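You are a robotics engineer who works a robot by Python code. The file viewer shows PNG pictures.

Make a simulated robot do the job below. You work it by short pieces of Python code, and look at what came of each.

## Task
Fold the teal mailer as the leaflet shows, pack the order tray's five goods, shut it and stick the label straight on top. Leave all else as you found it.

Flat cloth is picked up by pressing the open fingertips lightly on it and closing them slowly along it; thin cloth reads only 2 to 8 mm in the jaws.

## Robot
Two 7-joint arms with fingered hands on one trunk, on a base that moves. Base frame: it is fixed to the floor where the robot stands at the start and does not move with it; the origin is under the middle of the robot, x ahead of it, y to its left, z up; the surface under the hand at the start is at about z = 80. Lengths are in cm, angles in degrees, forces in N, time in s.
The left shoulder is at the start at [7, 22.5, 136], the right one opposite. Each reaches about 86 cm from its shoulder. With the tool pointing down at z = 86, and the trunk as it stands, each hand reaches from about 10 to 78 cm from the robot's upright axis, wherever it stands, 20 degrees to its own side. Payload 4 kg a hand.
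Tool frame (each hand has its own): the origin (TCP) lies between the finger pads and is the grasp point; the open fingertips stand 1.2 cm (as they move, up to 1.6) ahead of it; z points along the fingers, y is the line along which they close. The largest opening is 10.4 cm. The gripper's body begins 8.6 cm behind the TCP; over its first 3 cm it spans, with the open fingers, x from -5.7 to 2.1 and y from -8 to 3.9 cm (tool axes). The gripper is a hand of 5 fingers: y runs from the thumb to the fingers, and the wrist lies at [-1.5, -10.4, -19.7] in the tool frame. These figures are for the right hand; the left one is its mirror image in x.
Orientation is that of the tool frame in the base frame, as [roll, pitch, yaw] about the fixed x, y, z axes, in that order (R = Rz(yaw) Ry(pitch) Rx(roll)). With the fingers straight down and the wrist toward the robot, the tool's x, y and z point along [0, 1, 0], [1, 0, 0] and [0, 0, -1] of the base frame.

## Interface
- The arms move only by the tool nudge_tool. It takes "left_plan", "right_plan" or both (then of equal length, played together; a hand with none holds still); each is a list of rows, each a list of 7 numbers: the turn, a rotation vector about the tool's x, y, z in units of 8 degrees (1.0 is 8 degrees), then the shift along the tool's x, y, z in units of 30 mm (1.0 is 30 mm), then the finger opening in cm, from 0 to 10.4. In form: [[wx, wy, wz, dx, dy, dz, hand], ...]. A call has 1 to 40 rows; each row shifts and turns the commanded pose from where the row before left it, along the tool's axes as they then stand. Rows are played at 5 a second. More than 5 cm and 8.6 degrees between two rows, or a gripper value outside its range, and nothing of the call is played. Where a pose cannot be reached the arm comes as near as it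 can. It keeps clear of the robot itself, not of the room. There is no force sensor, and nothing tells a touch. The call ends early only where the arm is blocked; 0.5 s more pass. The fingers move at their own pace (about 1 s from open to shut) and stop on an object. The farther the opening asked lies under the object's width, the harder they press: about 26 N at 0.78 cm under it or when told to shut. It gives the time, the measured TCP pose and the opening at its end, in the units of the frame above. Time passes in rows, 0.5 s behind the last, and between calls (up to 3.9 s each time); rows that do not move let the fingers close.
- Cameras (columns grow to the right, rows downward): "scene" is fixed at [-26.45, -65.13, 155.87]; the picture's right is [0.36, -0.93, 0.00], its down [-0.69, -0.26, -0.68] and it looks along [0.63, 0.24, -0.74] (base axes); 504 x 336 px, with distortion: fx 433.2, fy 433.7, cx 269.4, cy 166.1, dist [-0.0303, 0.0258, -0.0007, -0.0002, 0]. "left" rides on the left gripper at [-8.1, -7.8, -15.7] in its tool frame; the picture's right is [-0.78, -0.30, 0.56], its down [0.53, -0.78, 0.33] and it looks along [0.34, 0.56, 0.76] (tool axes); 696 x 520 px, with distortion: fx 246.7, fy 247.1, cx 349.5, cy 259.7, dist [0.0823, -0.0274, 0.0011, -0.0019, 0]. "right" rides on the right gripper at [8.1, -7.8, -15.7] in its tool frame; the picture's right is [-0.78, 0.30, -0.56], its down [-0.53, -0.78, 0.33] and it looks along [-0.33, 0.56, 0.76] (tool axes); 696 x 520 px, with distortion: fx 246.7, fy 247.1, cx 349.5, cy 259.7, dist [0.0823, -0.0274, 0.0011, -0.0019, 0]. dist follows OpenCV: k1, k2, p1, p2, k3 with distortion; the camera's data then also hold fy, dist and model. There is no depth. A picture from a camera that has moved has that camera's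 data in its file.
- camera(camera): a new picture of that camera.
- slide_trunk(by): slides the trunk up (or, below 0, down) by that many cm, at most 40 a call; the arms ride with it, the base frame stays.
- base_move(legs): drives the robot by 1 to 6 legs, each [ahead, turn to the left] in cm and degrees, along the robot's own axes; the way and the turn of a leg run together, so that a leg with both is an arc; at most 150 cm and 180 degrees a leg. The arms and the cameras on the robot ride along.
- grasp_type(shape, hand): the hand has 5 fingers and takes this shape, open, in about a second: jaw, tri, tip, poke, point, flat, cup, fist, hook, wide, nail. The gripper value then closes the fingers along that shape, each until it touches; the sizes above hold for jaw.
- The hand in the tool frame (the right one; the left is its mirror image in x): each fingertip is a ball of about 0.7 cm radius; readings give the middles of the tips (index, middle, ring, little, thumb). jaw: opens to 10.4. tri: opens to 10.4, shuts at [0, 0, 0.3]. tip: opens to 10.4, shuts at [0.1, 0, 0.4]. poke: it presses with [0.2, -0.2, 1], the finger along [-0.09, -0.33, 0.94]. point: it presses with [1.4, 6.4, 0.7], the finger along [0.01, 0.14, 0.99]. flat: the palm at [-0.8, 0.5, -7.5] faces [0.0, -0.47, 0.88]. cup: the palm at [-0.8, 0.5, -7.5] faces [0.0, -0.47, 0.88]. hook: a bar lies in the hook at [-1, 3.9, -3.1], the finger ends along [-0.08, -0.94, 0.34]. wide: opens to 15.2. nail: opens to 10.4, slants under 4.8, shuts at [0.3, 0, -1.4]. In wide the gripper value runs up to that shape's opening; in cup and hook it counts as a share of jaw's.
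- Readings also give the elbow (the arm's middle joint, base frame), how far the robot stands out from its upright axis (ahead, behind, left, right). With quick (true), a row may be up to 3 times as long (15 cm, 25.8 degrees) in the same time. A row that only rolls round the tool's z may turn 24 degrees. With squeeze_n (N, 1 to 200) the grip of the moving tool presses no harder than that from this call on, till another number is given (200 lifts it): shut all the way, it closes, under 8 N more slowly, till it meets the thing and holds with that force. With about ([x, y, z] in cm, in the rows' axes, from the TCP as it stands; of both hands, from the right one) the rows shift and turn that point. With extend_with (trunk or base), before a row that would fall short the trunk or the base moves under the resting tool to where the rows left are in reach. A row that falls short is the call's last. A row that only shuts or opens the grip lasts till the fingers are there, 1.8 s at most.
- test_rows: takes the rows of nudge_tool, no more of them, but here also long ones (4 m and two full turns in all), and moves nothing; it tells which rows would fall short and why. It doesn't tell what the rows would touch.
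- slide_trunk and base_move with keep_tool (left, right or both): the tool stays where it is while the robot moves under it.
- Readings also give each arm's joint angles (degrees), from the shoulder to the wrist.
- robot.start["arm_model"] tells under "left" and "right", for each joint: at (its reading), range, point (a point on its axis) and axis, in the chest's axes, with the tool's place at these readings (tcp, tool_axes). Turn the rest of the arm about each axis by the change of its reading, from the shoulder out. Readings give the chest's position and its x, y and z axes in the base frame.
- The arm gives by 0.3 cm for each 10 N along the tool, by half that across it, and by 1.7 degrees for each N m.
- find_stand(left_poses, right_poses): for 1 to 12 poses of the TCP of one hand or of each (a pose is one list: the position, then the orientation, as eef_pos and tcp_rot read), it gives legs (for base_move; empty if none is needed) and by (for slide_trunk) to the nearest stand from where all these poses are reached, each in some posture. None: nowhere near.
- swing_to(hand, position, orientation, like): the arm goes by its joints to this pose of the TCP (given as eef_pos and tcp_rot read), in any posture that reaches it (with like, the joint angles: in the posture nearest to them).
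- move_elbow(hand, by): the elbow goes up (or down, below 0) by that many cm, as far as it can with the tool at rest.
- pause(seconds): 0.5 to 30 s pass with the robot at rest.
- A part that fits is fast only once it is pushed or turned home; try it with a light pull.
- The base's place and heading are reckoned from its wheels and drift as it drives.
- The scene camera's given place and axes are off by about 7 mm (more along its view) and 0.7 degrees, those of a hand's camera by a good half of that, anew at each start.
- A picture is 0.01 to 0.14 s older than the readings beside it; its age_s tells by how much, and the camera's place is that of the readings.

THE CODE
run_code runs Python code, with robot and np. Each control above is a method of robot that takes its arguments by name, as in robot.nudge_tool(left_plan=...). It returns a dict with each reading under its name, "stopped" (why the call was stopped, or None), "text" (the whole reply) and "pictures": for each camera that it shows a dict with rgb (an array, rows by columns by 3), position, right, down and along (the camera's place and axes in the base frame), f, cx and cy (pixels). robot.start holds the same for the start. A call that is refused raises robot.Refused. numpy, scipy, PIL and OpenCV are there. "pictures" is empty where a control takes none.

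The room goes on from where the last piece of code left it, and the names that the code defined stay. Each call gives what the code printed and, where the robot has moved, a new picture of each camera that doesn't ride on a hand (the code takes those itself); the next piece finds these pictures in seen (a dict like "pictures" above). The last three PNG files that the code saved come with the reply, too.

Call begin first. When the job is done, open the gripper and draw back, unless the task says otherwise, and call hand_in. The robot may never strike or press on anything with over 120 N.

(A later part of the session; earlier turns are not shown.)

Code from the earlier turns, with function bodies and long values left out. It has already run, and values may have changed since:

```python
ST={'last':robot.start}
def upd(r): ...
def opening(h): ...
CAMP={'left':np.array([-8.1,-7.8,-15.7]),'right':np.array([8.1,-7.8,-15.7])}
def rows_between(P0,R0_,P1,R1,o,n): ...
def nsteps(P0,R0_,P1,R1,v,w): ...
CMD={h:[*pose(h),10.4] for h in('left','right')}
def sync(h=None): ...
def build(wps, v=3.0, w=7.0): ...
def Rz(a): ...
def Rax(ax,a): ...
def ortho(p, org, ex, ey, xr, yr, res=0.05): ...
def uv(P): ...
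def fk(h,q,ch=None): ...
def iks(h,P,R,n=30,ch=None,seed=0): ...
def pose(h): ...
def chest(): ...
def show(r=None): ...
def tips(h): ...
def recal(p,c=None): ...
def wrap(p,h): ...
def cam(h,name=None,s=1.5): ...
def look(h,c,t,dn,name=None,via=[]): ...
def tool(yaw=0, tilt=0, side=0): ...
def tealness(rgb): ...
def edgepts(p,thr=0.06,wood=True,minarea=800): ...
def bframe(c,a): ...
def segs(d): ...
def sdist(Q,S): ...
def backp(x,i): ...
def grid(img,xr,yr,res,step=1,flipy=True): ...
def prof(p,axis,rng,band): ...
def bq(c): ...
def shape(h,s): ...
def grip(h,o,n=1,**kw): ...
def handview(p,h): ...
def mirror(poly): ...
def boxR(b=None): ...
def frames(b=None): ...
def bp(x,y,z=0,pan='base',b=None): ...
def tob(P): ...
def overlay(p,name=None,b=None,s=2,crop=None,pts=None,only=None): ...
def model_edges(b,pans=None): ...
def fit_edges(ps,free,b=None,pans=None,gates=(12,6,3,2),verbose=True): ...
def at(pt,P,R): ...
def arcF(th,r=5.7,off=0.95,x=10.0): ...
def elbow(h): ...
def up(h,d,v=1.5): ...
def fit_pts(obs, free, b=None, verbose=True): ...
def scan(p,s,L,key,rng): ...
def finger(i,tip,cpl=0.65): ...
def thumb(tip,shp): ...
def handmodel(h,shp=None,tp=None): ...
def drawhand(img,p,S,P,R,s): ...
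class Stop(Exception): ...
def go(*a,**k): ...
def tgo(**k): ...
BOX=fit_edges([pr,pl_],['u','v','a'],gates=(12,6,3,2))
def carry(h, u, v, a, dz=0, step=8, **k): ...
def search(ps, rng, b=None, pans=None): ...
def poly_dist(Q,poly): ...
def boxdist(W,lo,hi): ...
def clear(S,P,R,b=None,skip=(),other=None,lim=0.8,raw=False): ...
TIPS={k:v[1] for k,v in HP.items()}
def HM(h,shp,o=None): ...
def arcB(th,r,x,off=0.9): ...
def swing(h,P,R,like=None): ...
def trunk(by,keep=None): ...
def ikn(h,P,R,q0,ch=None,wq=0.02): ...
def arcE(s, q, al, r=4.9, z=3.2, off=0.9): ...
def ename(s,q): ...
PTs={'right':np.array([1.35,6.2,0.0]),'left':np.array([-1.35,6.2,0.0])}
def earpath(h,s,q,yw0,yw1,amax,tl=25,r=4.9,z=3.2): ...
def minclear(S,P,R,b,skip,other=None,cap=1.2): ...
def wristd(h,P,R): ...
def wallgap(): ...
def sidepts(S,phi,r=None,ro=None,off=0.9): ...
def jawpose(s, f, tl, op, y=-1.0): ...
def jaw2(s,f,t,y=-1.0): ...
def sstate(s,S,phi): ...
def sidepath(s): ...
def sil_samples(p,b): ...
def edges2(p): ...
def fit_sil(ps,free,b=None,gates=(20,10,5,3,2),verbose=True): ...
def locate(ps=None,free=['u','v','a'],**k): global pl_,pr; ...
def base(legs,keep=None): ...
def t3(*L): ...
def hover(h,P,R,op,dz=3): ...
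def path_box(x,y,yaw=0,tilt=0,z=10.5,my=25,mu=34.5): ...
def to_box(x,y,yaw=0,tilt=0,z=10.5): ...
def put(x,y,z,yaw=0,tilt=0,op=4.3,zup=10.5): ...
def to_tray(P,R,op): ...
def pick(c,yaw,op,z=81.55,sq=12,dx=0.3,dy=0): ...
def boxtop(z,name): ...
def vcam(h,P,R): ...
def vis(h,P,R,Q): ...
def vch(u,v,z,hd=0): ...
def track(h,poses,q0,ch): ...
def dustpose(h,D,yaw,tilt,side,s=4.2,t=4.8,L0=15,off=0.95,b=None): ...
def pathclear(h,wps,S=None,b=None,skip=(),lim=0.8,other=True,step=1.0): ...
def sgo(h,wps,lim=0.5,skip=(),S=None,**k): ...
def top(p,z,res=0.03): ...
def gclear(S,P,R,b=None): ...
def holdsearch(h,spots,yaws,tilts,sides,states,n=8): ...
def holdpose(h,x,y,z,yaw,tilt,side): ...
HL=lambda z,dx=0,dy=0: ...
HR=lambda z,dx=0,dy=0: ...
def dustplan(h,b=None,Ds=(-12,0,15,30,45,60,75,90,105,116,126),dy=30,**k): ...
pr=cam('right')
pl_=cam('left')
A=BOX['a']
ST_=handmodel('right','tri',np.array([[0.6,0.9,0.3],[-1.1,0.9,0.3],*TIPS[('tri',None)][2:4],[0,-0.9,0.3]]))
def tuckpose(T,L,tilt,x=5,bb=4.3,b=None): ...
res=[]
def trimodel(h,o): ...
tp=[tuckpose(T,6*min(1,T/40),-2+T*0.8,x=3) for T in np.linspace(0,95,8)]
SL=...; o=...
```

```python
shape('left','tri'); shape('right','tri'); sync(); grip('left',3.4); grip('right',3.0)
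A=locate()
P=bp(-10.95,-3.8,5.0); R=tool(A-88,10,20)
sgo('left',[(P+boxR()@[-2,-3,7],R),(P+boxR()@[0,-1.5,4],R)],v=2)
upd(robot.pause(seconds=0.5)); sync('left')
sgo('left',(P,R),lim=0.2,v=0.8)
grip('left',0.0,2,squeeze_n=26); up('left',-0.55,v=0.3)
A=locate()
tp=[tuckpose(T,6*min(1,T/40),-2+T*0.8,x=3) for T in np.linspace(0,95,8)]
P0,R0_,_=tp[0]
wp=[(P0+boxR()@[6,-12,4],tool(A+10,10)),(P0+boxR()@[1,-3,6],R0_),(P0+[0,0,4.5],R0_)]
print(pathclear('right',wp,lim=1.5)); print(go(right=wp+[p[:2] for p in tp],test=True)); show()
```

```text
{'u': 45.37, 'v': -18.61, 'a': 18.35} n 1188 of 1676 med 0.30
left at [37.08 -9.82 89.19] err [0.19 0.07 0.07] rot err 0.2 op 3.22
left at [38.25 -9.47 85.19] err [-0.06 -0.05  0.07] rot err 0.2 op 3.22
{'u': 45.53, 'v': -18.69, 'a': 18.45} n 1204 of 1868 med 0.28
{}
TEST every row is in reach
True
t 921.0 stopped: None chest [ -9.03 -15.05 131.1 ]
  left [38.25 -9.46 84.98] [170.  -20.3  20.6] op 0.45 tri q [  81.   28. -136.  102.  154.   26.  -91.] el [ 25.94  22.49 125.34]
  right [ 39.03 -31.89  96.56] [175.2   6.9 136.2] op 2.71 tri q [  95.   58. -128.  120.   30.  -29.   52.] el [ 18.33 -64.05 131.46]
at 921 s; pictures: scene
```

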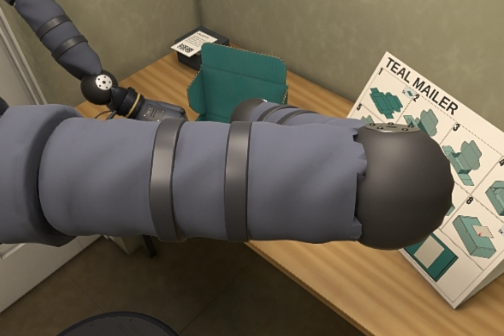

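```python
go(right=wp,v=2)
upd(robot.pause(seconds=0.5)); sync('right')
pr=cam('right'); pl_=cam('left')
BOX.update(fit_sil([pr,pl_],['L','T'])); print(tob(tips('right')[[0,1,4]].T.T) if False else [tob(t).round(1) for t in tips('right')[[0,1,4]]], tob(bp(3,33.3,0,'T')))
overlay(pr,'r.png',s=1.3,only=['Dl','Dr','L','Ml','Mr','T']); overlay(pl_,'l.png',s=1.3,only=['Dl','Dr','L','Ml','Mr','T']); show()
```

```text
right at [ 53.39 -19.09 109.68] err [-0.21  0.07  0.22] rot err 0.0 op 2.71
{'L': -0.01, 'T': 1.36} n 1144 of 1741 med 0.66
[array([ 2. ,  9.5, 29. ]), array([ 3.8,  9.5, 29.1]), array([ 2.9,  5.1, 29.3])] [ 3.    7.39 26.39]
t 925.0 stopped: None chest [ -9.02 -15.08 131.82]
  left [38.29 -9.44 84.99] [170.  -20.3  20.6] op 0.45 tri q [  80.   27. -136.  101.  153.   26.  -91.] el [ 26.14  22.48 125.04]
  right [ 53.37 -19.11 109.68] [-178.1   -0.   108.4] op 2.71 tri q [ 103.   26. -113.   90.   71.  -50.   59.] el [ 28.99 -49.2  138.42]
at 925 s; pictures: scene, r.png, l.png
```

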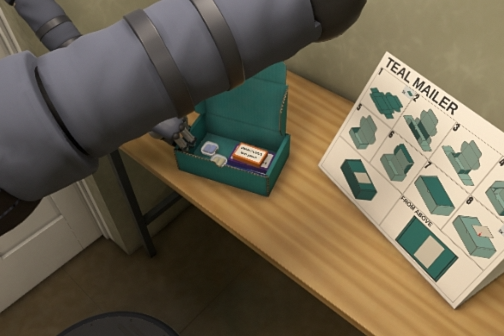

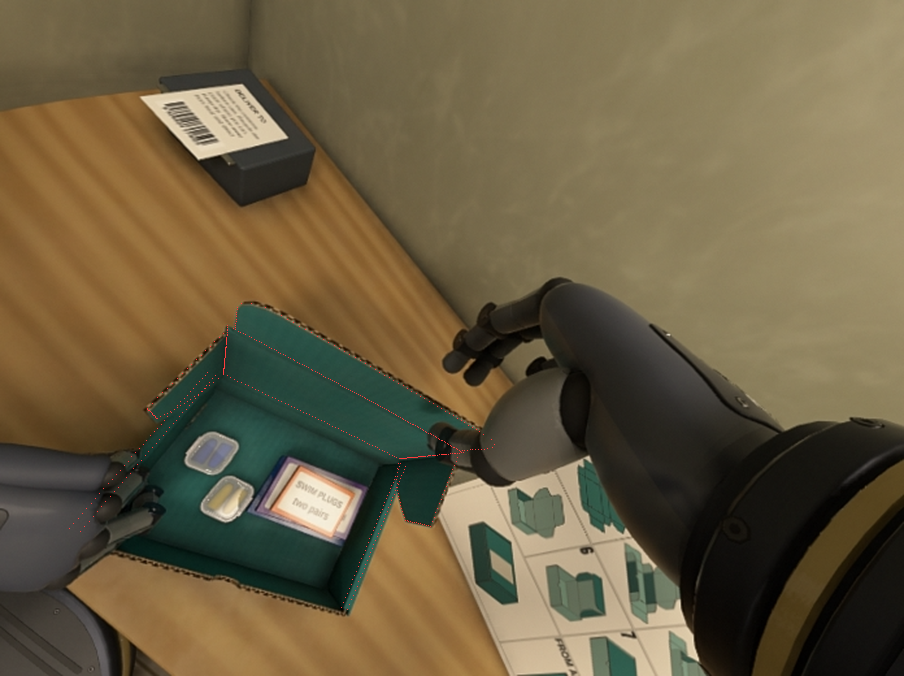

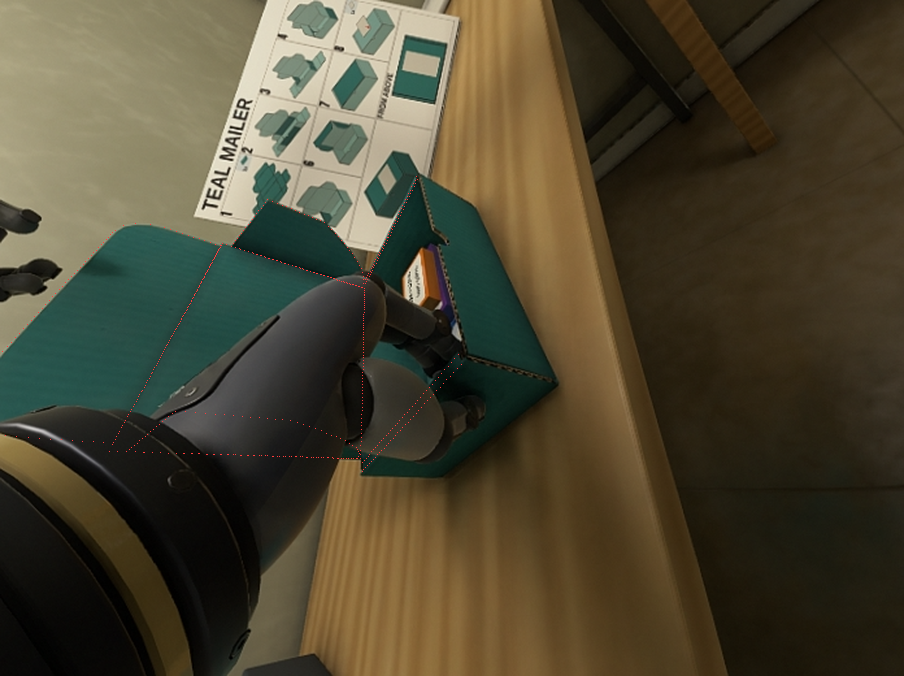

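```python
LAB1=pr
go(right=tp[0][:2],v=0.8)
grip('right',0.0,2,squeeze_n=14); print(opening('right'))
go(right=[p[:2] for p in tp[1:5]],v=0.6,w=4)
BOX.update(T=54,L=6)
pr=cam('right'); pl_=cam('left'); ps=cam('scene')
b=fit_sil([pr,pl_],['u','v','a','L','T'])
overlay(pr,'r.png',b=b,s=1.3,only=['Dl','Dr','L','Ml','Mr','T']); overlay(pl_,'l.png',b=b,s=1.3,only=['Dl','Dr','L','Ml','Mr','T']); show()
```

```text
right at [ 53.47 -19.15 105.06] err [-0.12  0.01  0.1 ] rot err 0.1 op 2.71
0.0
right at [ 48.11 -20.84 103.95] err [-0.36  0.03  1.18] rot err 0.9 op 0.0
{'u': 44.81, 'v': -19.28, 'a': 16.86, 'L': 9.1, 'T': 31.13} n 859 of 1498 med 0.72
t 931.9 stopped: None chest [ -9.27 -15.09 131.72]
  left [38.25 -9.63 85.05] [169.7 -20.2  20.1] op 0.45 tri q [  79.   28. -136.  100.  152.   25.  -91.] el [ 26.12  22.71 124.6 ]
  right [ 48.11 -20.84 103.95] [137.7  -0.1 108.7] op 0.0 tri q [  75.   41. -113.  116.  -25.  -64.  111.] el [ 24.61 -56.96 124.21]
at 932 s; pictures: scene, r.png, l.png
```

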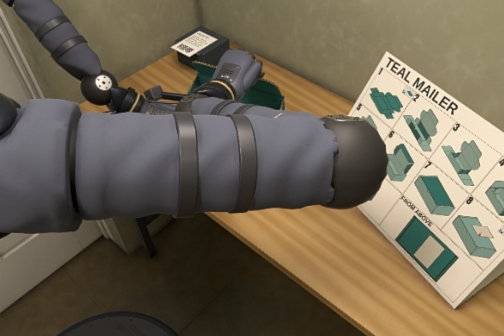

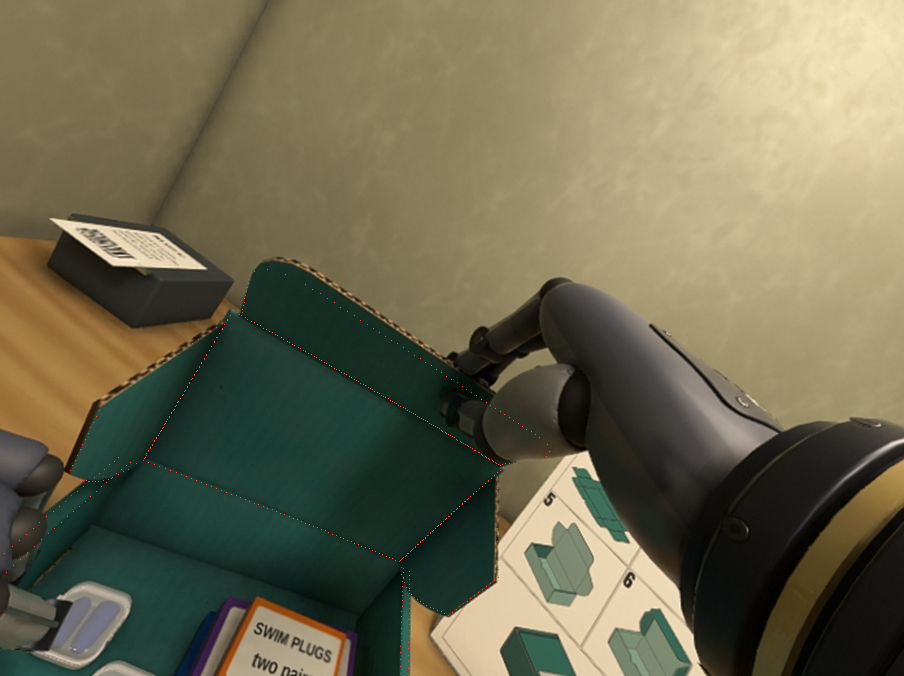

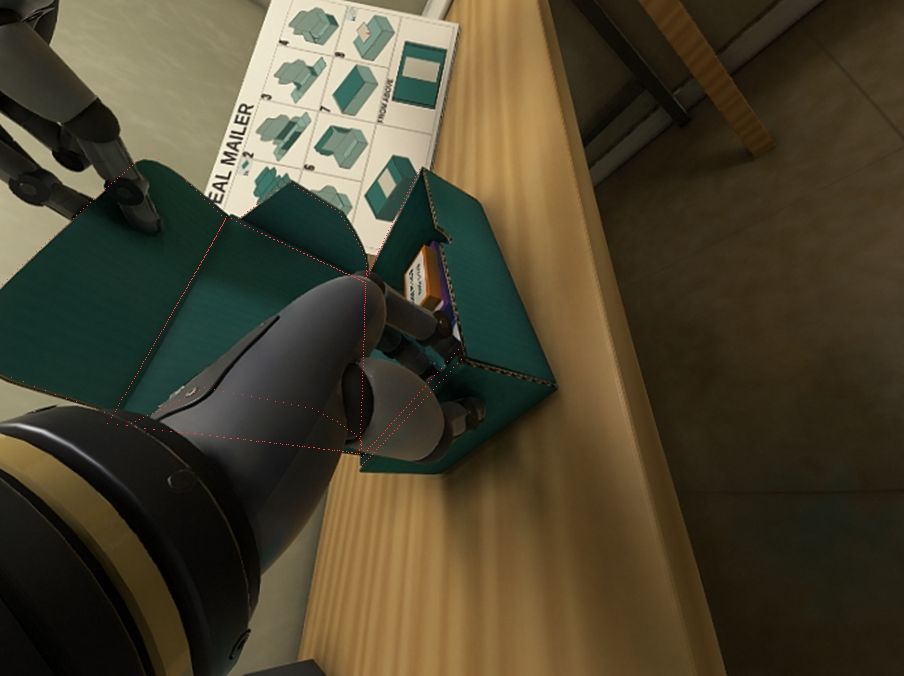

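```python
upd(robot.pause(seconds=1)); show(); print(pose('right')[0]-CMD['right'][0], ST['last']['right_fingertips']); print([tob(t).round(1) for t in tips('right')[[0,1,4]]])
pr=cam('right'); pl_=cam('left')
b=fit_sil([pr,pl_],['L','T','B'],dict(BOX,T=40,L=9))
overlay(pr,'r.png',b=b,s=2.5,crop=(100,150,450,420),only=['Dl','Dr','L','Ml','Mr','T'],pts=tips('right')[[0,1,4]]); overlay(pl_,'l.png',b=b,s=2.5,crop=(0,50,360,350),only=['Dl','Dr','L','Ml','Mr','T'],pts=tips('right')[[0,1,4]])
print(ST['last']['text'][:1500])
```

```text
t 932.9 stopped: None chest [ -9.22 -15.07 131.72]
  left [38.28 -9.48 85.15] [169.6 -20.4  20.5] op 0.31 tri q [  80.   28. -136.  100.  152.   26.  -91.] el [ 26.12  22.71 124.6 ]
  right [ 48.18 -20.85 103.82] [137.7  -0.1 108.8] op 0.0 tri q [  75.   41. -113.  116.  -25.  -63.  111.] el [ 24.61 -56.96 124.21]
[-0.3   0.02  1.05] [[0.97, 0.81, 0.6], [-0.91, 0.75, 0.51], [-2.51, -0.4, -6.62], [-3.74, -0.51, -7.11], [0.1, -0.43, 0.09]]
[array([ 1.9,  2.8, 23.8]), array([ 3.8,  2.7, 23.8]), array([ 2.8,  1.6, 23.3])]
{'L': 7.61, 'T': 10.94, 'B': 94.75} n 410 of 1534 med 0.67
clock: 932.9
left_eef_pos: [32.73, -22.0, 85.15]
left_tcp_rot: [169.6, -20.4, 0.5]
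left_opening: 0.31
left_shape: tri
left_fingertips: [[-1.03, 0.81, 0.3], [0.64, 0.89, 0.42], [2.49, -0.41, -6.63], [3.69, -0.54, -7.07], [-0.19, -0.91, 0.35]]
left_joint angles: [79.5, 27.7, -135.5, 100.4, 152.2, 25.5, -90.7]
left_elbow: [32.31, 12.41, 124.6]
right_eef_pos: [38.14, -36.07, 103.82]
right_tcp_rot: [137.7, -0.1, 88.8]
right_opening: 0.0
right_shape: tri
right_fingertips: [[0.97, 0.81, 0.6], [-0.91, 0.75, 0.51], [-2.51, -0.4, -6.62], [-3.74, -0.51, -7.11], [0.1, -0.43, 0.09]]
right_joint angles: [75.2, 41.0, -112.8, 115.7, -25.2, -63.3, 110.7]
right_elbow: [3.65, -61.94, 124.21]
trunk travel left (down, up): [-81.2, 12.8]
robot x, y, heading: [-13.09, -11.43, -18.4]
stands out: [59.6, 27.0, 44.4, 50.1]
chest position: [-13.82, -11.01, 131.72]
chest axes: [[0.9498, -0.3127, 0.0022], [0.3127, 0.9499, 0.0], [-0.0021, 0.0007, 1.0]]
at 933 s; pictures: scene, r.png, l.png
```

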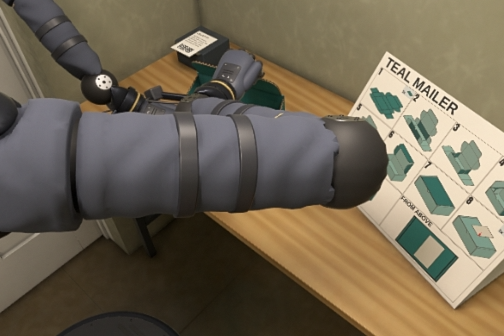

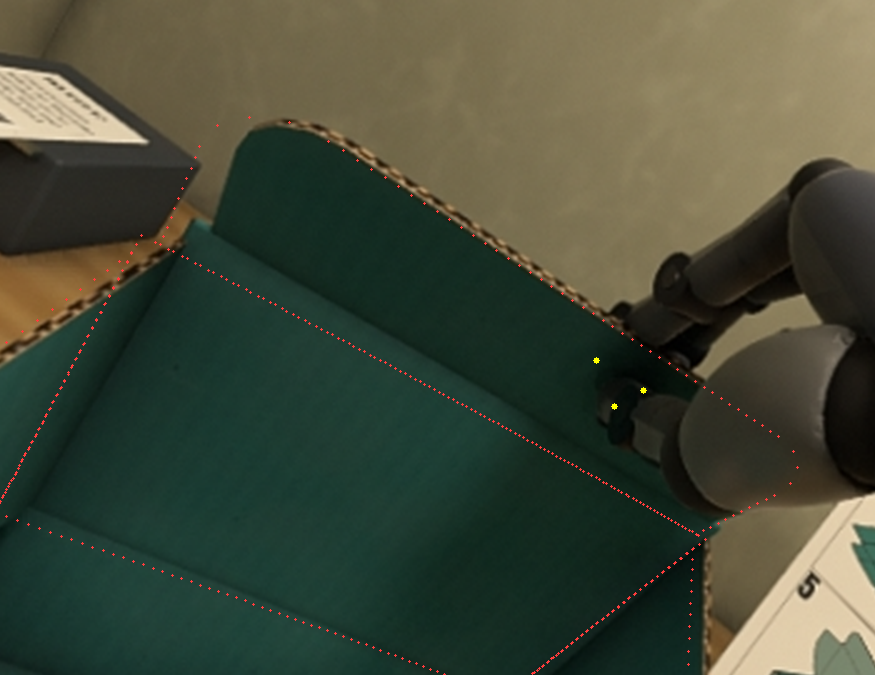

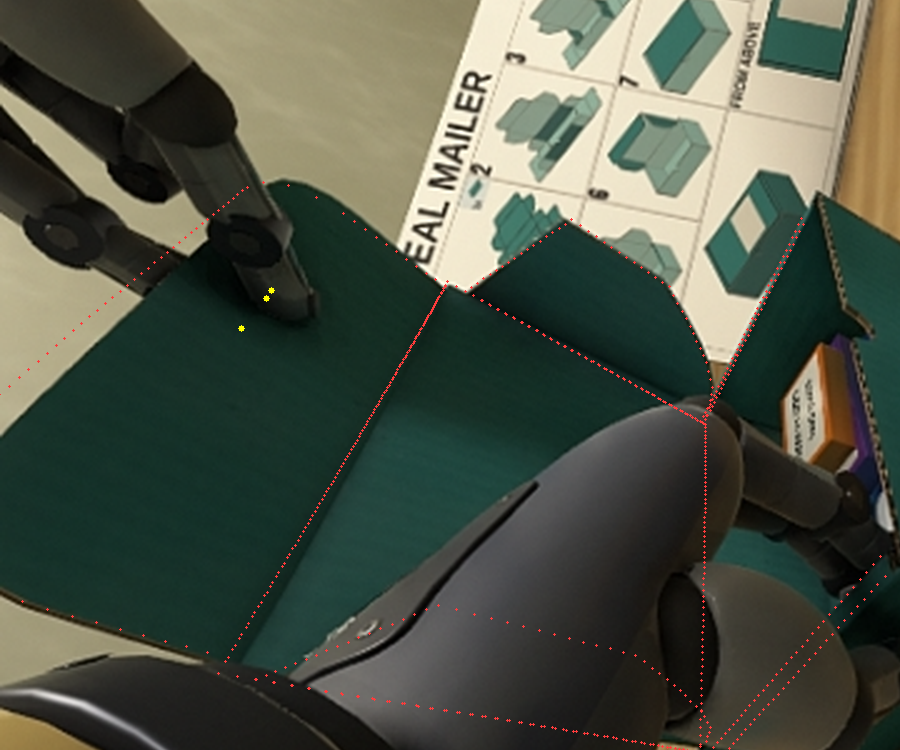

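```python
def avg(h,n=3):
    o=[]
    for i in range(n): upd(robot.pause(seconds=0.5)); o.append(pose(h)[0])
    return np.mean(o,0)
p0=avg('right'); up('right',0.6,v=0.3); p1=avg('right'); print(p0,p1,p1-p0,p1-CMD['right'][0])
for h,s in (('left',1.5),('right',-1.5)):
    P,R=pose(h); print(h,'wrist',tob(P+R@[s,-10.4,-19.7]).round(1),'cam',tob(P+R@CAMP[h]).round(1),'elbow',tob(elbow(h)).round(1))
print(clear(handmodel('right'),*pose('right'),dict(BOX,T=33,L=10),other=(handmodel('left'),*pose('left')),lim=6))
```

```text
[ 48.19 -20.84 103.8 ] [ 48.17 -20.8  103.89] [-0.03  0.04  0.09] [-0.31  0.06  0.52]
left wrist [-24.6  -9.1  22. ] cam [-21.1 -16.9  15.3] elbow [-45.4  -5.4  44.9]
right wrist [  4.5 -19.   31.5] cam [ -5.1 -14.5  30.3] elbow [ 29.3 -32.1  44.5]
L:itip3.5 T:ttip-0.4
at 937 s; pictures: scene
```

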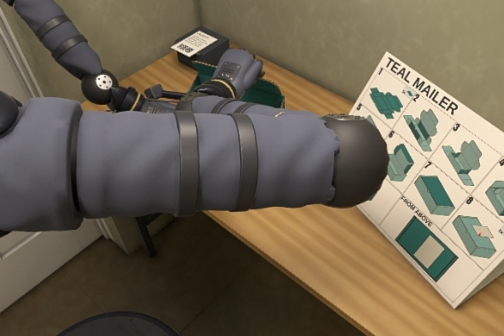

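```python
up('right',0.4,v=0.3)
pr=cam('right'); pl_=cam('left')
b=fit_sil([pr,pl_],['u','v','a','L','T'],dict(BOX,T=33,L=9),gates=(10,5,3,2))
Pp=pose('right')[0]+pose('right')[1]@[0,0,0.3]; Rt,tt=frames(dict(BOX,T=33,L=10))['T']; print('pinch in tuck frame',(Pp-tt)@Rt)
tp2=[tuckpose(T,L,T+L-2-lag,x=3) for T,L,lag in [(35,10,1),(45,9,2),(55,8,4),(65,6,5),(75,5,6),(85,4,7),(94,3,8)]]
o=track('right',[p[:2] for p in tp2],ST['last']['right_joint angles'],chest())
SLn=handmodel('left')
for (P,R,b),a in zip(tp2,o): print(round(b['T']),P.round(1),clear(ST_,P,R,b,skip=[('T',[0,1,4])],lim=2.5,other=(SLn,*pose('left'))),'| e %.1f m %.0f'%(a[1],a[3]),a[0].round(0),a[2].round(0))
print(CMD['right'][0]); go(right=[p[:2] for p in tp2],test=True)
```

```text
{'u': 44.92, 'v': -19.28, 'a': 16.71, 'L': 9.5, 'T': 22.84} n 997 of 1544 med 0.55
pinch in tuck frame [ 2.97 31.84 -0.22]
35 [ 48.3 -20.9 103.6] T:thumb0.3 | e 0.0 m 28 [  75.   41. -113.  116.  -25.  -64.  111.] [ 24. -57. 124.]
45 [ 48.  -21.  103.1] T:thumb0.3 | e 0.0 m 31 [  70.   41. -114.  113.  -39.  -68.  117.] [ 24. -57. 122.]
55 [ 47.9 -21.1 102.5] T:thumb0.2 | e 0.0 m 32 [  66.   39. -115.  109.  -50.  -72.  122.] [ 23. -56. 120.]
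65 [ 48.1 -21.  102. ] T:thumb0.2 | e 0.0 m 31 [  63.   37. -116.  104.  -59.  -76.  127.] [ 23. -55. 119.]
75 [ 48.1 -21.  101.3] T:thumb0.2 | e 0.0 m 30 [  59.   34. -117.   96.  -68.  -82.  132.] [ 23. -53. 117.]
85 [ 48.2 -20.9 100.6] T:thumb0.1 | e 0.0 m 26 [  56.   30. -117.   87.  -74.  -89.  138.] [ 23. -51. 115.]
94 [ 48.5 -20.9 100. ] T:thumb0.1 | e 0.0 m 21 [  53.   26. -117.   78.  -79.  -94.  142.] [ 23. -49. 113.]
[ 48.47 -20.87 103.77]
TEST every row is in reach
at 937 s; pictures: scene
```

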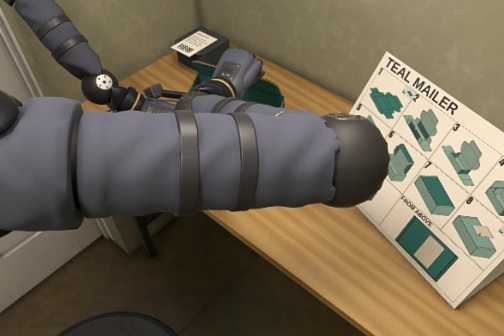

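```python
grip('right',0.0,1,squeeze_n=9)
for P,R,b in tp2[:4]:
    go(right=(P,R),v=0.5,w=4)
    if np.linalg.norm(pose('right')[0]-P)>1.1: break
pr=cam('right'); pl_=cam('left')
b=fit_sil([pr,pl_],['u','v','a','L','T'],dict(BOX,T=b['T']-5,L=b['L']))
overlay(pr,'r.png',b=b,s=1.3,only=['Dl','Dr','L','Ml','Mr','T']); overlay(pl_,'l.png',b=b,s=1.3,only=['Dl','Dr','L','Ml','Mr','T']); show()
```

```text
right at [ 48.17 -20.83 103.9 ] err [-0.09  0.11  0.35] rot err 0.4 op 0.0
right at [ 47.75 -21.05 103.62] err [-0.28 -0.03  0.57] rot err 0.4 op 0.0
right at [ 47.69 -21.04 103.24] err [-0.19  0.03  0.75] rot err 0.5 op 0.0
right at [ 47.9  -20.95 102.56] err [-0.17  0.05  0.61] rot err 0.7 op 0.0
{'u': 44.92, 'v': -19.33, 'a': 16.72, 'L': 5.0, 'T': 52.59} n 1018 of 1359 med 0.39
t 940.9 stopped: None chest [ -9.09 -15.15 131.71]
  left [38.29 -9.48 85.13] [169.7 -20.3  20.4] op 0.36 tri q [  79.   28. -136.  100.  152.   26.  -91.] el [ 26.09  22.84 125.11]
  right [ 47.9  -20.95 102.56] [115.3   0.  108.7] op 0.0 tri q [  63.   37. -115.  104.  -60.  -76.  127.] el [ 23.17 -55.08 118.58]
at 941 s; pictures: scene, r.png, l.png
```

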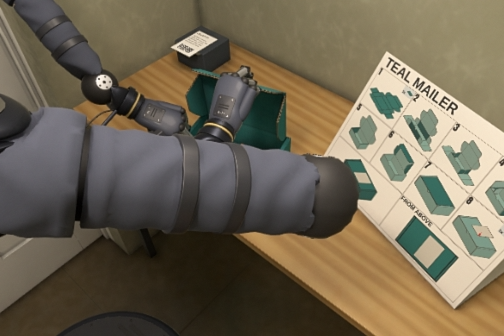

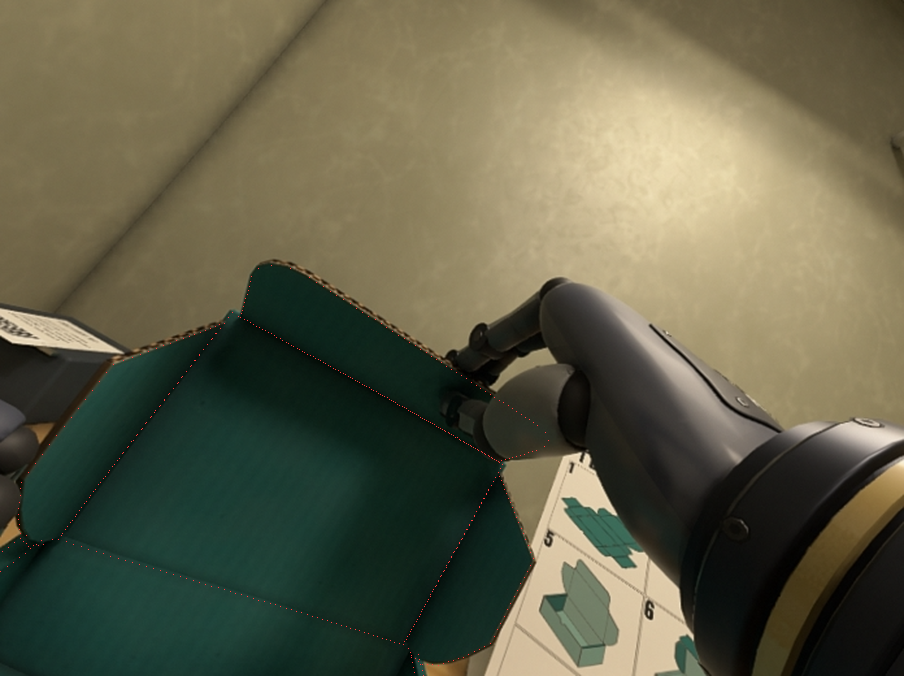

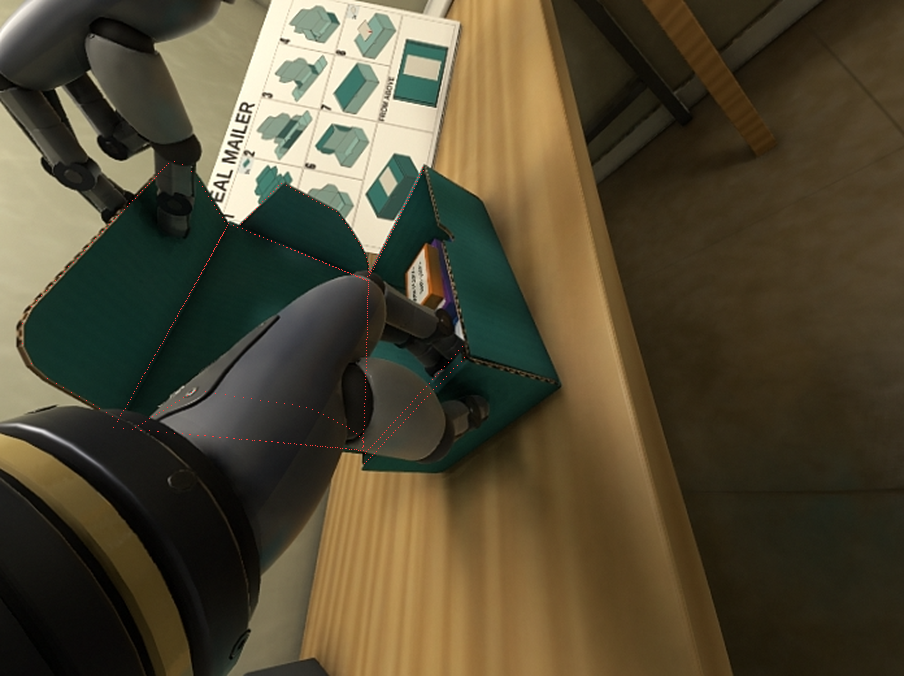

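```python
for P,R,b in tp2[4:]:
    go(right=(P,R),v=0.5,w=4)
    if np.linalg.norm(pose('right')[0]-P)>1.1: break
pr=cam('right'); pl_=cam('left')
b=fit_sil([pr,pl_],['u','v','a','L','T'],dict(BOX,T=b['T']-12,L=b['L']))
overlay(pr,'r.png',b=b,s=1.3,only=['Dl','Dr','L','Ml','Mr','T']); overlay(pl_,'l.png',b=b,s=1.3,only=['Dl','Dr','L','Ml','Mr','T']); show()
```

```text
right at [ 47.92 -21.03 101.72] err [-0.18 -0.04  0.44] rot err 0.6 op 0.0
right at [ 48.03 -21.01 100.84] err [-0.21 -0.06  0.26] rot err 0.6 op 0.0
right at [ 48.1  -20.89 100.2 ] err [-0.37 -0.02  0.24] rot err 0.3 op 0.0
{'u': 44.8, 'v': -19.1, 'a': 16.37, 'L': -0.75, 'T': 90.85} n 665 of 1203 med 0.46
t 943.1 stopped: None chest [ -9.05 -15.16 131.72]
  left [38.3  -9.49 85.12] [169.7 -20.3  20.4] op 0.36 tri q [  79.   28. -136.  100.  152.   26.  -91.] el [ 26.09  22.84 125.11]
  right [ 48.1  -20.89 100.2 ] [ 92.7   0.  108.6] op 0.0 tri q [  52.   26. -114.   78.  -81.  -93.  142.] el [ 22.57 -49.53 112.38]
at 943 s; pictures: scene, r.png, l.png
```

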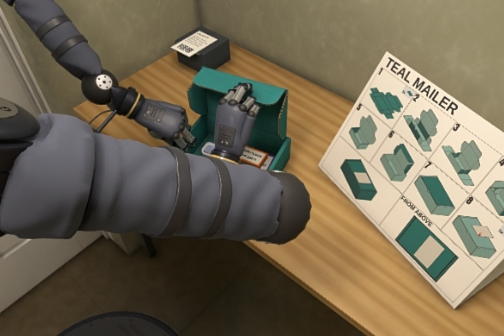

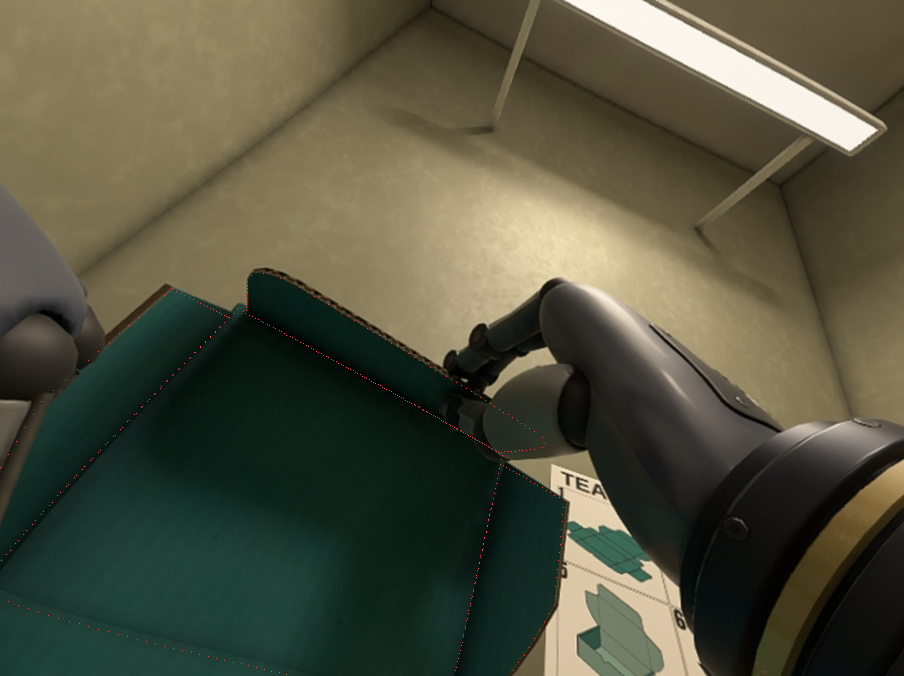

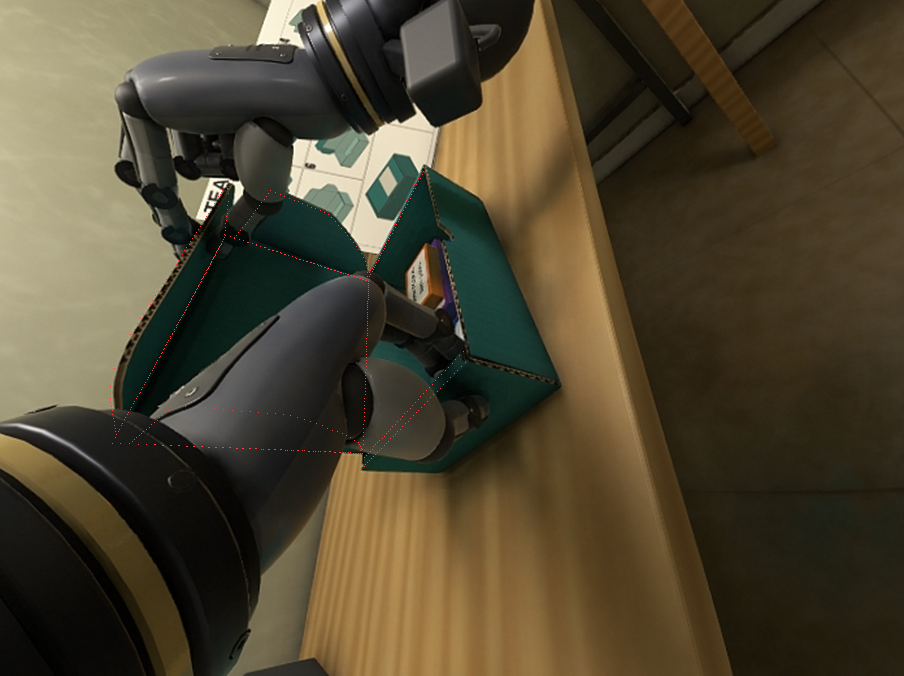

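```python
BOX.update(u=b['u'],v=b['v'],a=b['a'])
go(right=[(p[0]+[0,0,0.3],p[1]) for p in tp2[5:1:-1]],v=0.7,w=5)
grip('right',3.5,2,squeeze_n=200)
P,R=CMD['right'][:2]; go(right=(P-R[:,2]*6,R),v=1.2)
BOX.update(T=55,L=0)
sgo('right',[(bp(14,-14,22),tool(BOX['a']+25,25))],v=2.5)
up('left',0.55,v=0.4); grip('left',3.4,2); 
go(left=(CMD['left'][0]+boxR()@[0,-2,5],None),v=1); sync('left')
sgo('left',[(bp(-20,-10,14),tool(BOX['a']-65,20))],v=2.5,lim=0.3)
A=locate(free=['u','v','a','L','T'])
overlay(pr,'r.png',s=1.3,only=['Dl','Dr','L','Ml','Mr','T','F']); overlay(pl_,'l.png',s=1.3,only=['Dl','Dr','L','Ml','Mr','T','F']); show()
```

```text
right at [ 47.81 -21.13 102.78] err [-0.07 -0.07 -0.01] rot err 0.5 op 0.0
right at [ 43.18 -22.72 106.07] err [ 0.07 -0.07  0.02] rot err 0.4 op 3.56
right at [ 35.26 -36.56 102.15] err [-0.05 -0.08  0.03] rot err 0.2 op 3.56
left at [36.3  -9.89 90.31] err [-0.09  0.09  0.19] rot err 0.3 op 3.42
left at [29.25 -2.7  94.19] err [-0.32  0.03  0.07] rot err 0.3 op 3.42
{'u': 45.89, 'v': -18.4, 'a': 21.94, 'L': 2.0, 'T': 56.6} n 934 of 1403 med 0.25
t 955.9 stopped: None chest [ -8.96 -15.11 132.25]
  left [29.25 -2.7  94.19] [159.9   0.1  41.6] op 3.42 tri q [  80.   57. -133.  127.  146.   29.  -77.] el [ 15.21  35.17 127.76]
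  right [ 35.17 -36.55 101.88] [155.    0.  131.3] op 3.56 tri q [  88.   83. -125.  128.  -23.  -10.   93.] el [  5.17 -69.74 130.56]
at 956 s; pictures: scene, r.png, l.png
```

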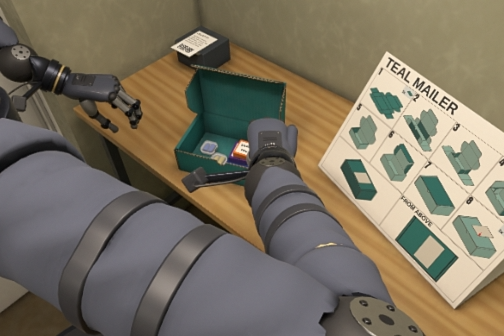

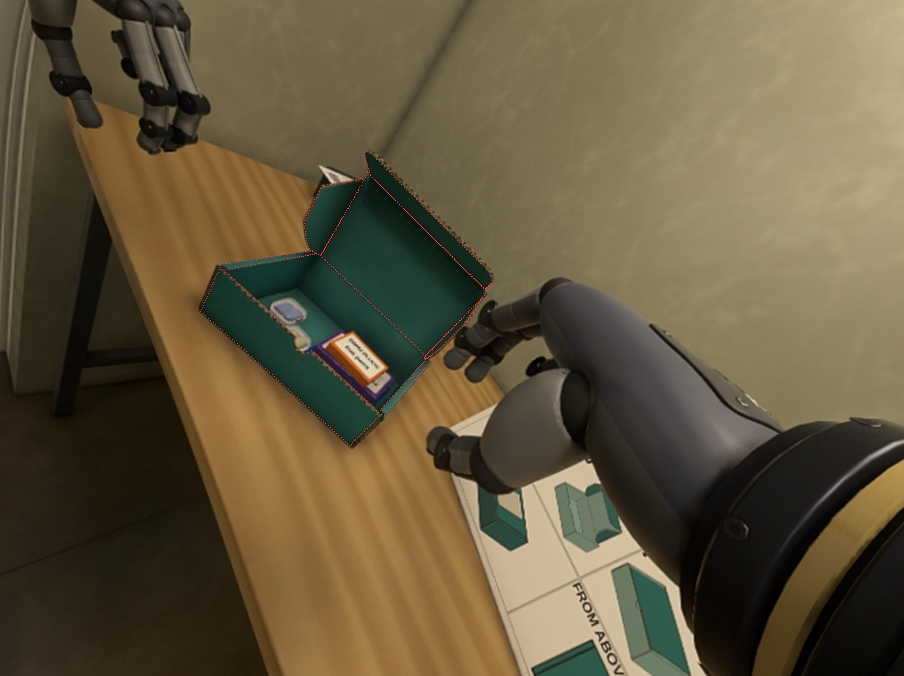

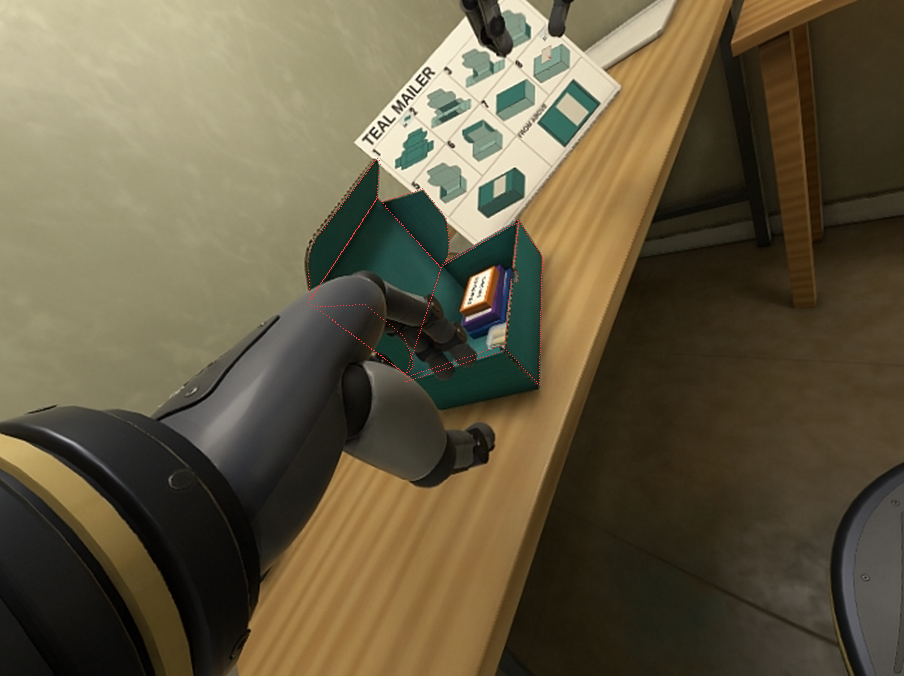

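```python
shape('right','jaw'); shape('left','point'); sync(); grip('right',5.7,2)
A=locate(free=['u','v','a','B','L','T']); BOX.update(L=BOX['L']+BOX['B']-89,B=89)
TP=np.array(ST['last']['right_fingertips']); print(TP)
TH=TP[4].copy(); FI=(TP[0]+TP[1])/2; FI[0]=0; TH[0]=0; SJ=handmodel('right')
def closepose(phi,T,bb,tilt,x=-1,off=0.85,b=None):
    b=dict(b or BOX,T=T); b['L']=180-b['B']-phi; R=tool(b['a'],tilt)
    return at(TH,bp(x,27.15+bb,-off,'T',b),R)+(b,)
def lidgap(P,R,b):
    Rl,tl=frames(b)['L']; q=(P+R@FI-tl)@Rl; return -q[2]-0.85, 27.15-q[1]
seq=[(89,57,-8),(78,61,-6),(66,65,-3),(55,69,0),(45,72,4),(39,80,8),(36,90,13),(34,99,18),(33,105,21),(28,105,20),(23,104,18)]
cp=[];bb=4.9;prev=None
for phi,T,tilt in seq:
    rel=90-phi+T-tilt
    if prev is not None: bb-=0.78*np.radians(rel-prev)
    prev=rel; P,R,b=closepose(phi,T,bb,tilt); cp.append((P,R,b))
    print(phi,T,'b %.1f'%bb,'gap %.2f d %.1f'%lidgap(P,R,b),'tip',tob(bp(0,33.3,0,'T',b))[1:].round(2),'thumb',tob(P+R@TH)[1:].round(1),clear(SJ,P,R,b,skip=[('T',[4])],lim=1))
o=track('right',[p[:2] for p in cp],ST['last']['right_joint angles'],chest()); print([ (round(a[1],1),round(a[3])) for a in o])
SL=handmodel('left')
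for yaw,tilt,side in [(-90,35,0),(-100,35,0),(-100,30,10),(-105,30,-10),(-90,35,-15)]:
    H=at(PTs['left'],bp(-1,7.95,5.6),tool(A+yaw,tilt,side))
    print(yaw,tilt,side,clear(SL,*H,lim=1.5),'hands %.1f'%min(clear(SJ,P,R,b,other=(SL,*H),raw=True)['hand'][0] for P,R,b in cp),ikn('left',*H,ST['last']['left_joint angles']))
```

```text
{'u': 45.81, 'v': -18.38, 'a': 21.9, 'B': 84.32, 'L': 9.04, 'T': 53.05} n 910 of 1361 med 0.33
[[ 0.64  3.54  0.41]
 [-1.05  3.49  0.36]
 [-2.7   3.56 -0.01]
 [-4.16  3.75 -1.19]
 [-0.04 -3.57  0.26]]
89 57 b 4.9 gap 2.48 d -2.1 tip [ 1.57 23.51] thumb [ 3.1 23.6] 
78 61 b 4.7 gap 2.13 d -0.7 tip [-1.66 21.75] thumb [-0.  22.1] 
66 65 b 4.5 gap 1.65 d 0.6 tip [-4.6  19.19] thumb [-3. 20.] 
55 69 b 4.4 gap 1.10 d 1.8 tip [-6.66 16.33] thumb [-5.2 17.6] 
45 72 b 4.3 gap 0.63 d 2.6 tip [-7.97 13.52] thumb [-6.7 15.1] L:mtip0.6
39 80 b 4.1 gap 0.33 d 3.4 tip [-8.08 11.23] thumb [-7.1 13.2] L:mtip0.3
36 90 b 4.0 gap 0.40 d 3.9 tip [-7.48  9.73] thumb [-6.9 12. ] L:mtip0.4
34 99 b 3.9 gap 0.64 d 4.2 tip [-6.73  8.75] thumb [-6.6 11.1] L:mtip0.6 T:thumb1.0
33 105 b 3.9 gap 0.84 d 4.4 tip [-6.16  8.28] thumb [-6.3 10.7] L:mtip0.8 T:thumb0.9
28 105 b 3.8 gap 0.44 d 5.0 tip [-6.24  7.12] thumb [-6.5  9.6] L:mtip0.4 T:thumb0.7
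23 104 b 3.7 gap -0.11 d 5.5 tip [-6.32  5.98] thumb [-6.8  8.5] F:ttip0.9 L:itip-0.1 T:thumb0.5
[(0.0, 43), (0.0, 42), (0.0, 41), (0.0, 37), (0.0, 34), (0.0, 33), (0.0, 33), (0.0, 33), (0.0, 34), (0.0, 35), (0.0, 37)]
-90 35 0 B:thumb-0.5 L:ttip0.0 eBl:palm-0.2 Sl:palm-0.2 Ml:palm0.2 Il:palm0.2 Dl:palm0.2 hands 6.8 (array([  47.77,   13.8 ,  -77.26,   28.02,  163.  ,  -49.91, -120.91]), 0.011113399419169384, array([ 21.54,  14.33, 110.73]))
-100 35 0 B:itip0.0 L:idx0.1 eBl:palm1.5 hands 7.2 (array([  51.46,    3.88,  -65.37,    7.36,  145.94,  -65.01, -122.54]), 1.511420576713753, array([ 23.71,   8.84, 112.32]))
-100 30 10 B:idx-0.1 L:idx-0.1 eBl:palm1.3 Sl:palm1.3 Dl:palm1.0 hands 6.6 (array([  53.45,    9.15,  -85.63,   18.35,  163.  ,  -56.88, -128.44]), 0.021836806919429658, array([ 23.77,  11.7 , 112.79]))
-105 30 -10 B:itip0.0 L:itip0.3 hands 7.5 (array([  55.18,    3.54,  -82.26,    7.26,  153.45,  -66.27, -110.73]), 2.8226252511983305, array([ 24.65,   8.5 , 113.61]))
-90 35 -15 B:thumb-0.7 L:ttip0.0 eBl:palm-0.1 Sl:palm-0.1 Ml:palm0.4 Il:palm0.2 Dl:palm0.3 hands 7.5 (array([  53.95,    3.11, -144.16,    7.84,   51.07,   64.51,   66.14]), 0.47755042367357325, array([ 23.07,   9.01, 111.52]))
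at 960 s; pictures: scene
```

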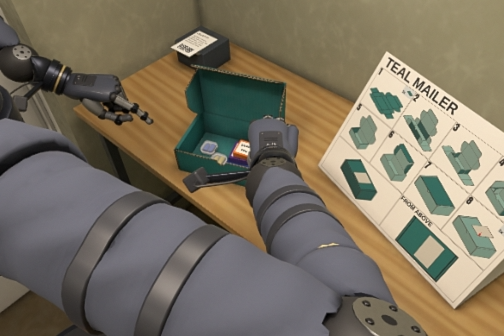

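```python
c0,Ax=chest()
H=at(PTs['left'],bp(-1,7.95,5.4),tool(A-101,33,-5))
print(clear(SL,*H,lim=1.5))
for du in (0,4):
  for z in (116,122,126):
    ch=(c0+[du,0,z-c0[2]],Ax)
    o=track('right',[p[:2] for p in cp],[70,50,-100,110,10,-50,70],ch)
    print(du,z,'right err %.1f margin %.0f'%(max(a[1] for a in o),min(a[3] for a in o)),'wristd %.0f'%np.linalg.norm(H[0]+H[1]@[1.5,-10.4,-19.7]-(ch[0]+Ax@[7,22.5,0])))
    for m,q,e in iks('left',*H,n=12,ch=ch)[:2]: print('    ',round(m),q.round(0),e.round(0))
show()
```

```text
B:itip0.0 L:idx0.3
0 116 right err 0.0 margin 17 wristd 59
     49 [ 62.  26. -80.  53. -31.  53.  89.] [ 24.  21. 102.]
     44 [ 50.  21. -48.  53. -64.  63. 100.] [22. 19. 97.]
0 122 right err 0.0 margin 22 wristd 62
     37 [ 53.  18. -63.  39. -46.  61.  85.] [ 23.  17. 104.]
     31 [ 44.   8. -21.  39.  93. -74. -89.] [ 21.  12. 100.]
0 126 right err 0.0 margin 25 wristd 64
     19 [  64.   10. -122.   21.   19.   65.   63.] [ 26.  12. 111.]
     19 [ 56.  11. -78.  21. -27.  65.  72.] [ 25.  13. 108.]
4 116 right err 0.0 margin 10 wristd 55
     55 [ 66.  34. -92.  68. -20.  43.  85.] [ 27.  25. 104.]
     51 [ 46.  28. -52.  68. -61.  56. 104.] [23. 22. 96.]
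4 122 right err 0.0 margin 15 wristd 58
     51 [ 53.  28. -75.  57. -36.  50.  85.] [ 25.  22. 104.]
     40 [ 37.  17. -31.  57. -79.  67.  98.] [21. 17. 97.]
4 126 right err 0.0 margin 19 wristd 60
     45 [ 48.  22. -67.  47. -41.  55.  81.] [ 25.  19. 106.]
     45 [ 59.  24. -97.  47.  -9.  50.  68.] [ 27.  20. 110.]
t 959.9 stopped: None chest [ -8.91 -15.13 132.25]
  left [29.51 -2.91 94.22] [160.    0.   41.4] op 9.62 point q [  81.   57. -133.  127.  147.   29.  -77.] el [ 15.24  35.1  127.66]
  right [ 35.22 -36.58 101.86] [155.   -0.1 131.2] op 5.52 jaw q [  88.   83. -125.  128.  -23.  -10.   93.] el [  5.17 -69.85 130.99]
at 960 s; pictures: none, as the robot has not moved
```

```python
RB=tool(A-101,33,-5); BS=lambda x,y,z: at(PTs['left'],bp(x,y,z),RB)
sgo('left',[BS(-19,2,12)],v=2.5)
sgo('right',[(bp(12,-8,29),tool(A+15,15))],v=2.5)
trunk(-13,'both'); show()
wp=[BS(-17,11,8),BS(-4,10.5,5.6),BS(-1,9,5.4)]
print(pathclear('left',wp,lim=1.5)); go(left=wp+[BS(-1,7.9,5.4)],test=True)
```

```text
left at [40.61  5.33 88.63] err [-0.02  0.03 -0.01] rot err 0.2 op 9.62
right at [ 42.96 -32.52 109.26] err [ 0.1  -0.02  0.14] rot err 0.2 op 5.58
t 966.0 stopped: None chest [ -8.84 -15.12 119.37]
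  left [40.52  5.39 88.64] [147.   5.  11.] op 9.62 point q [ 40.  56. -54.  86. 138. -58. -83.] el [ 10.13  34.43 105.31]
  right [ 42.93 -32.54 109.31] [164.8   0.  126.9] op 5.58 jaw q [ 142.   61. -140.  123.   84.  -28.   31.] el [ 11.13 -65.44 131.75]
{'B': (1.1, 'itip', np.float64(3.0)), 'L': (1.4, 'idx', np.float64(3.0))}
TEST every row is in reach
at 966 s; pictures: scene
```

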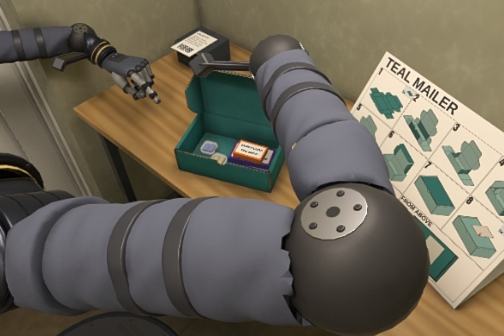

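```python
go(left=wp,v=1.5); upd(robot.pause(seconds=0.5)); sync('left'); show()
pr=cam('right'); pl_=cam('left')
b=fit_sil([pr,pl_],['u','v','a','B','L','T'],gates=(10,5,3,2))
overlay(pr,'r.png',b=b,s=1.3); overlay(pl_,'l.png',b=b,s=1.5,pts=tips('left')[[0]]); print(tob(tips('left')[0]))
```

```text
left at [53.7  -8.71 82.07] err [-0.14  0.08  0.03] rot err 0.1 op 9.62
t 970.7 stopped: None chest [ -8.8  -15.21 119.1 ]
  left [53.71 -8.73 82.06] [147.    5.   11.1] op 9.62 point q [ 54.  19. -60.  42. 130. -61. -90.] el [ 23.13  17.22 101.42]
  right [ 42.94 -32.56 109.28] [164.8   0.  126.9] op 5.58 jaw q [ 143.   61. -140.  123.   84.  -28.   30.] el [ 11.13 -65.24 131.78]
{'u': 46.07, 'v': -18.38, 'a': 22.71, 'B': 88.13, 'L': 4.99, 'T': 54.46} n 1055 of 1627 med 0.70
[-1.11  8.93  5.4 ]
at 971 s; pictures: scene, r.png, l.png
```

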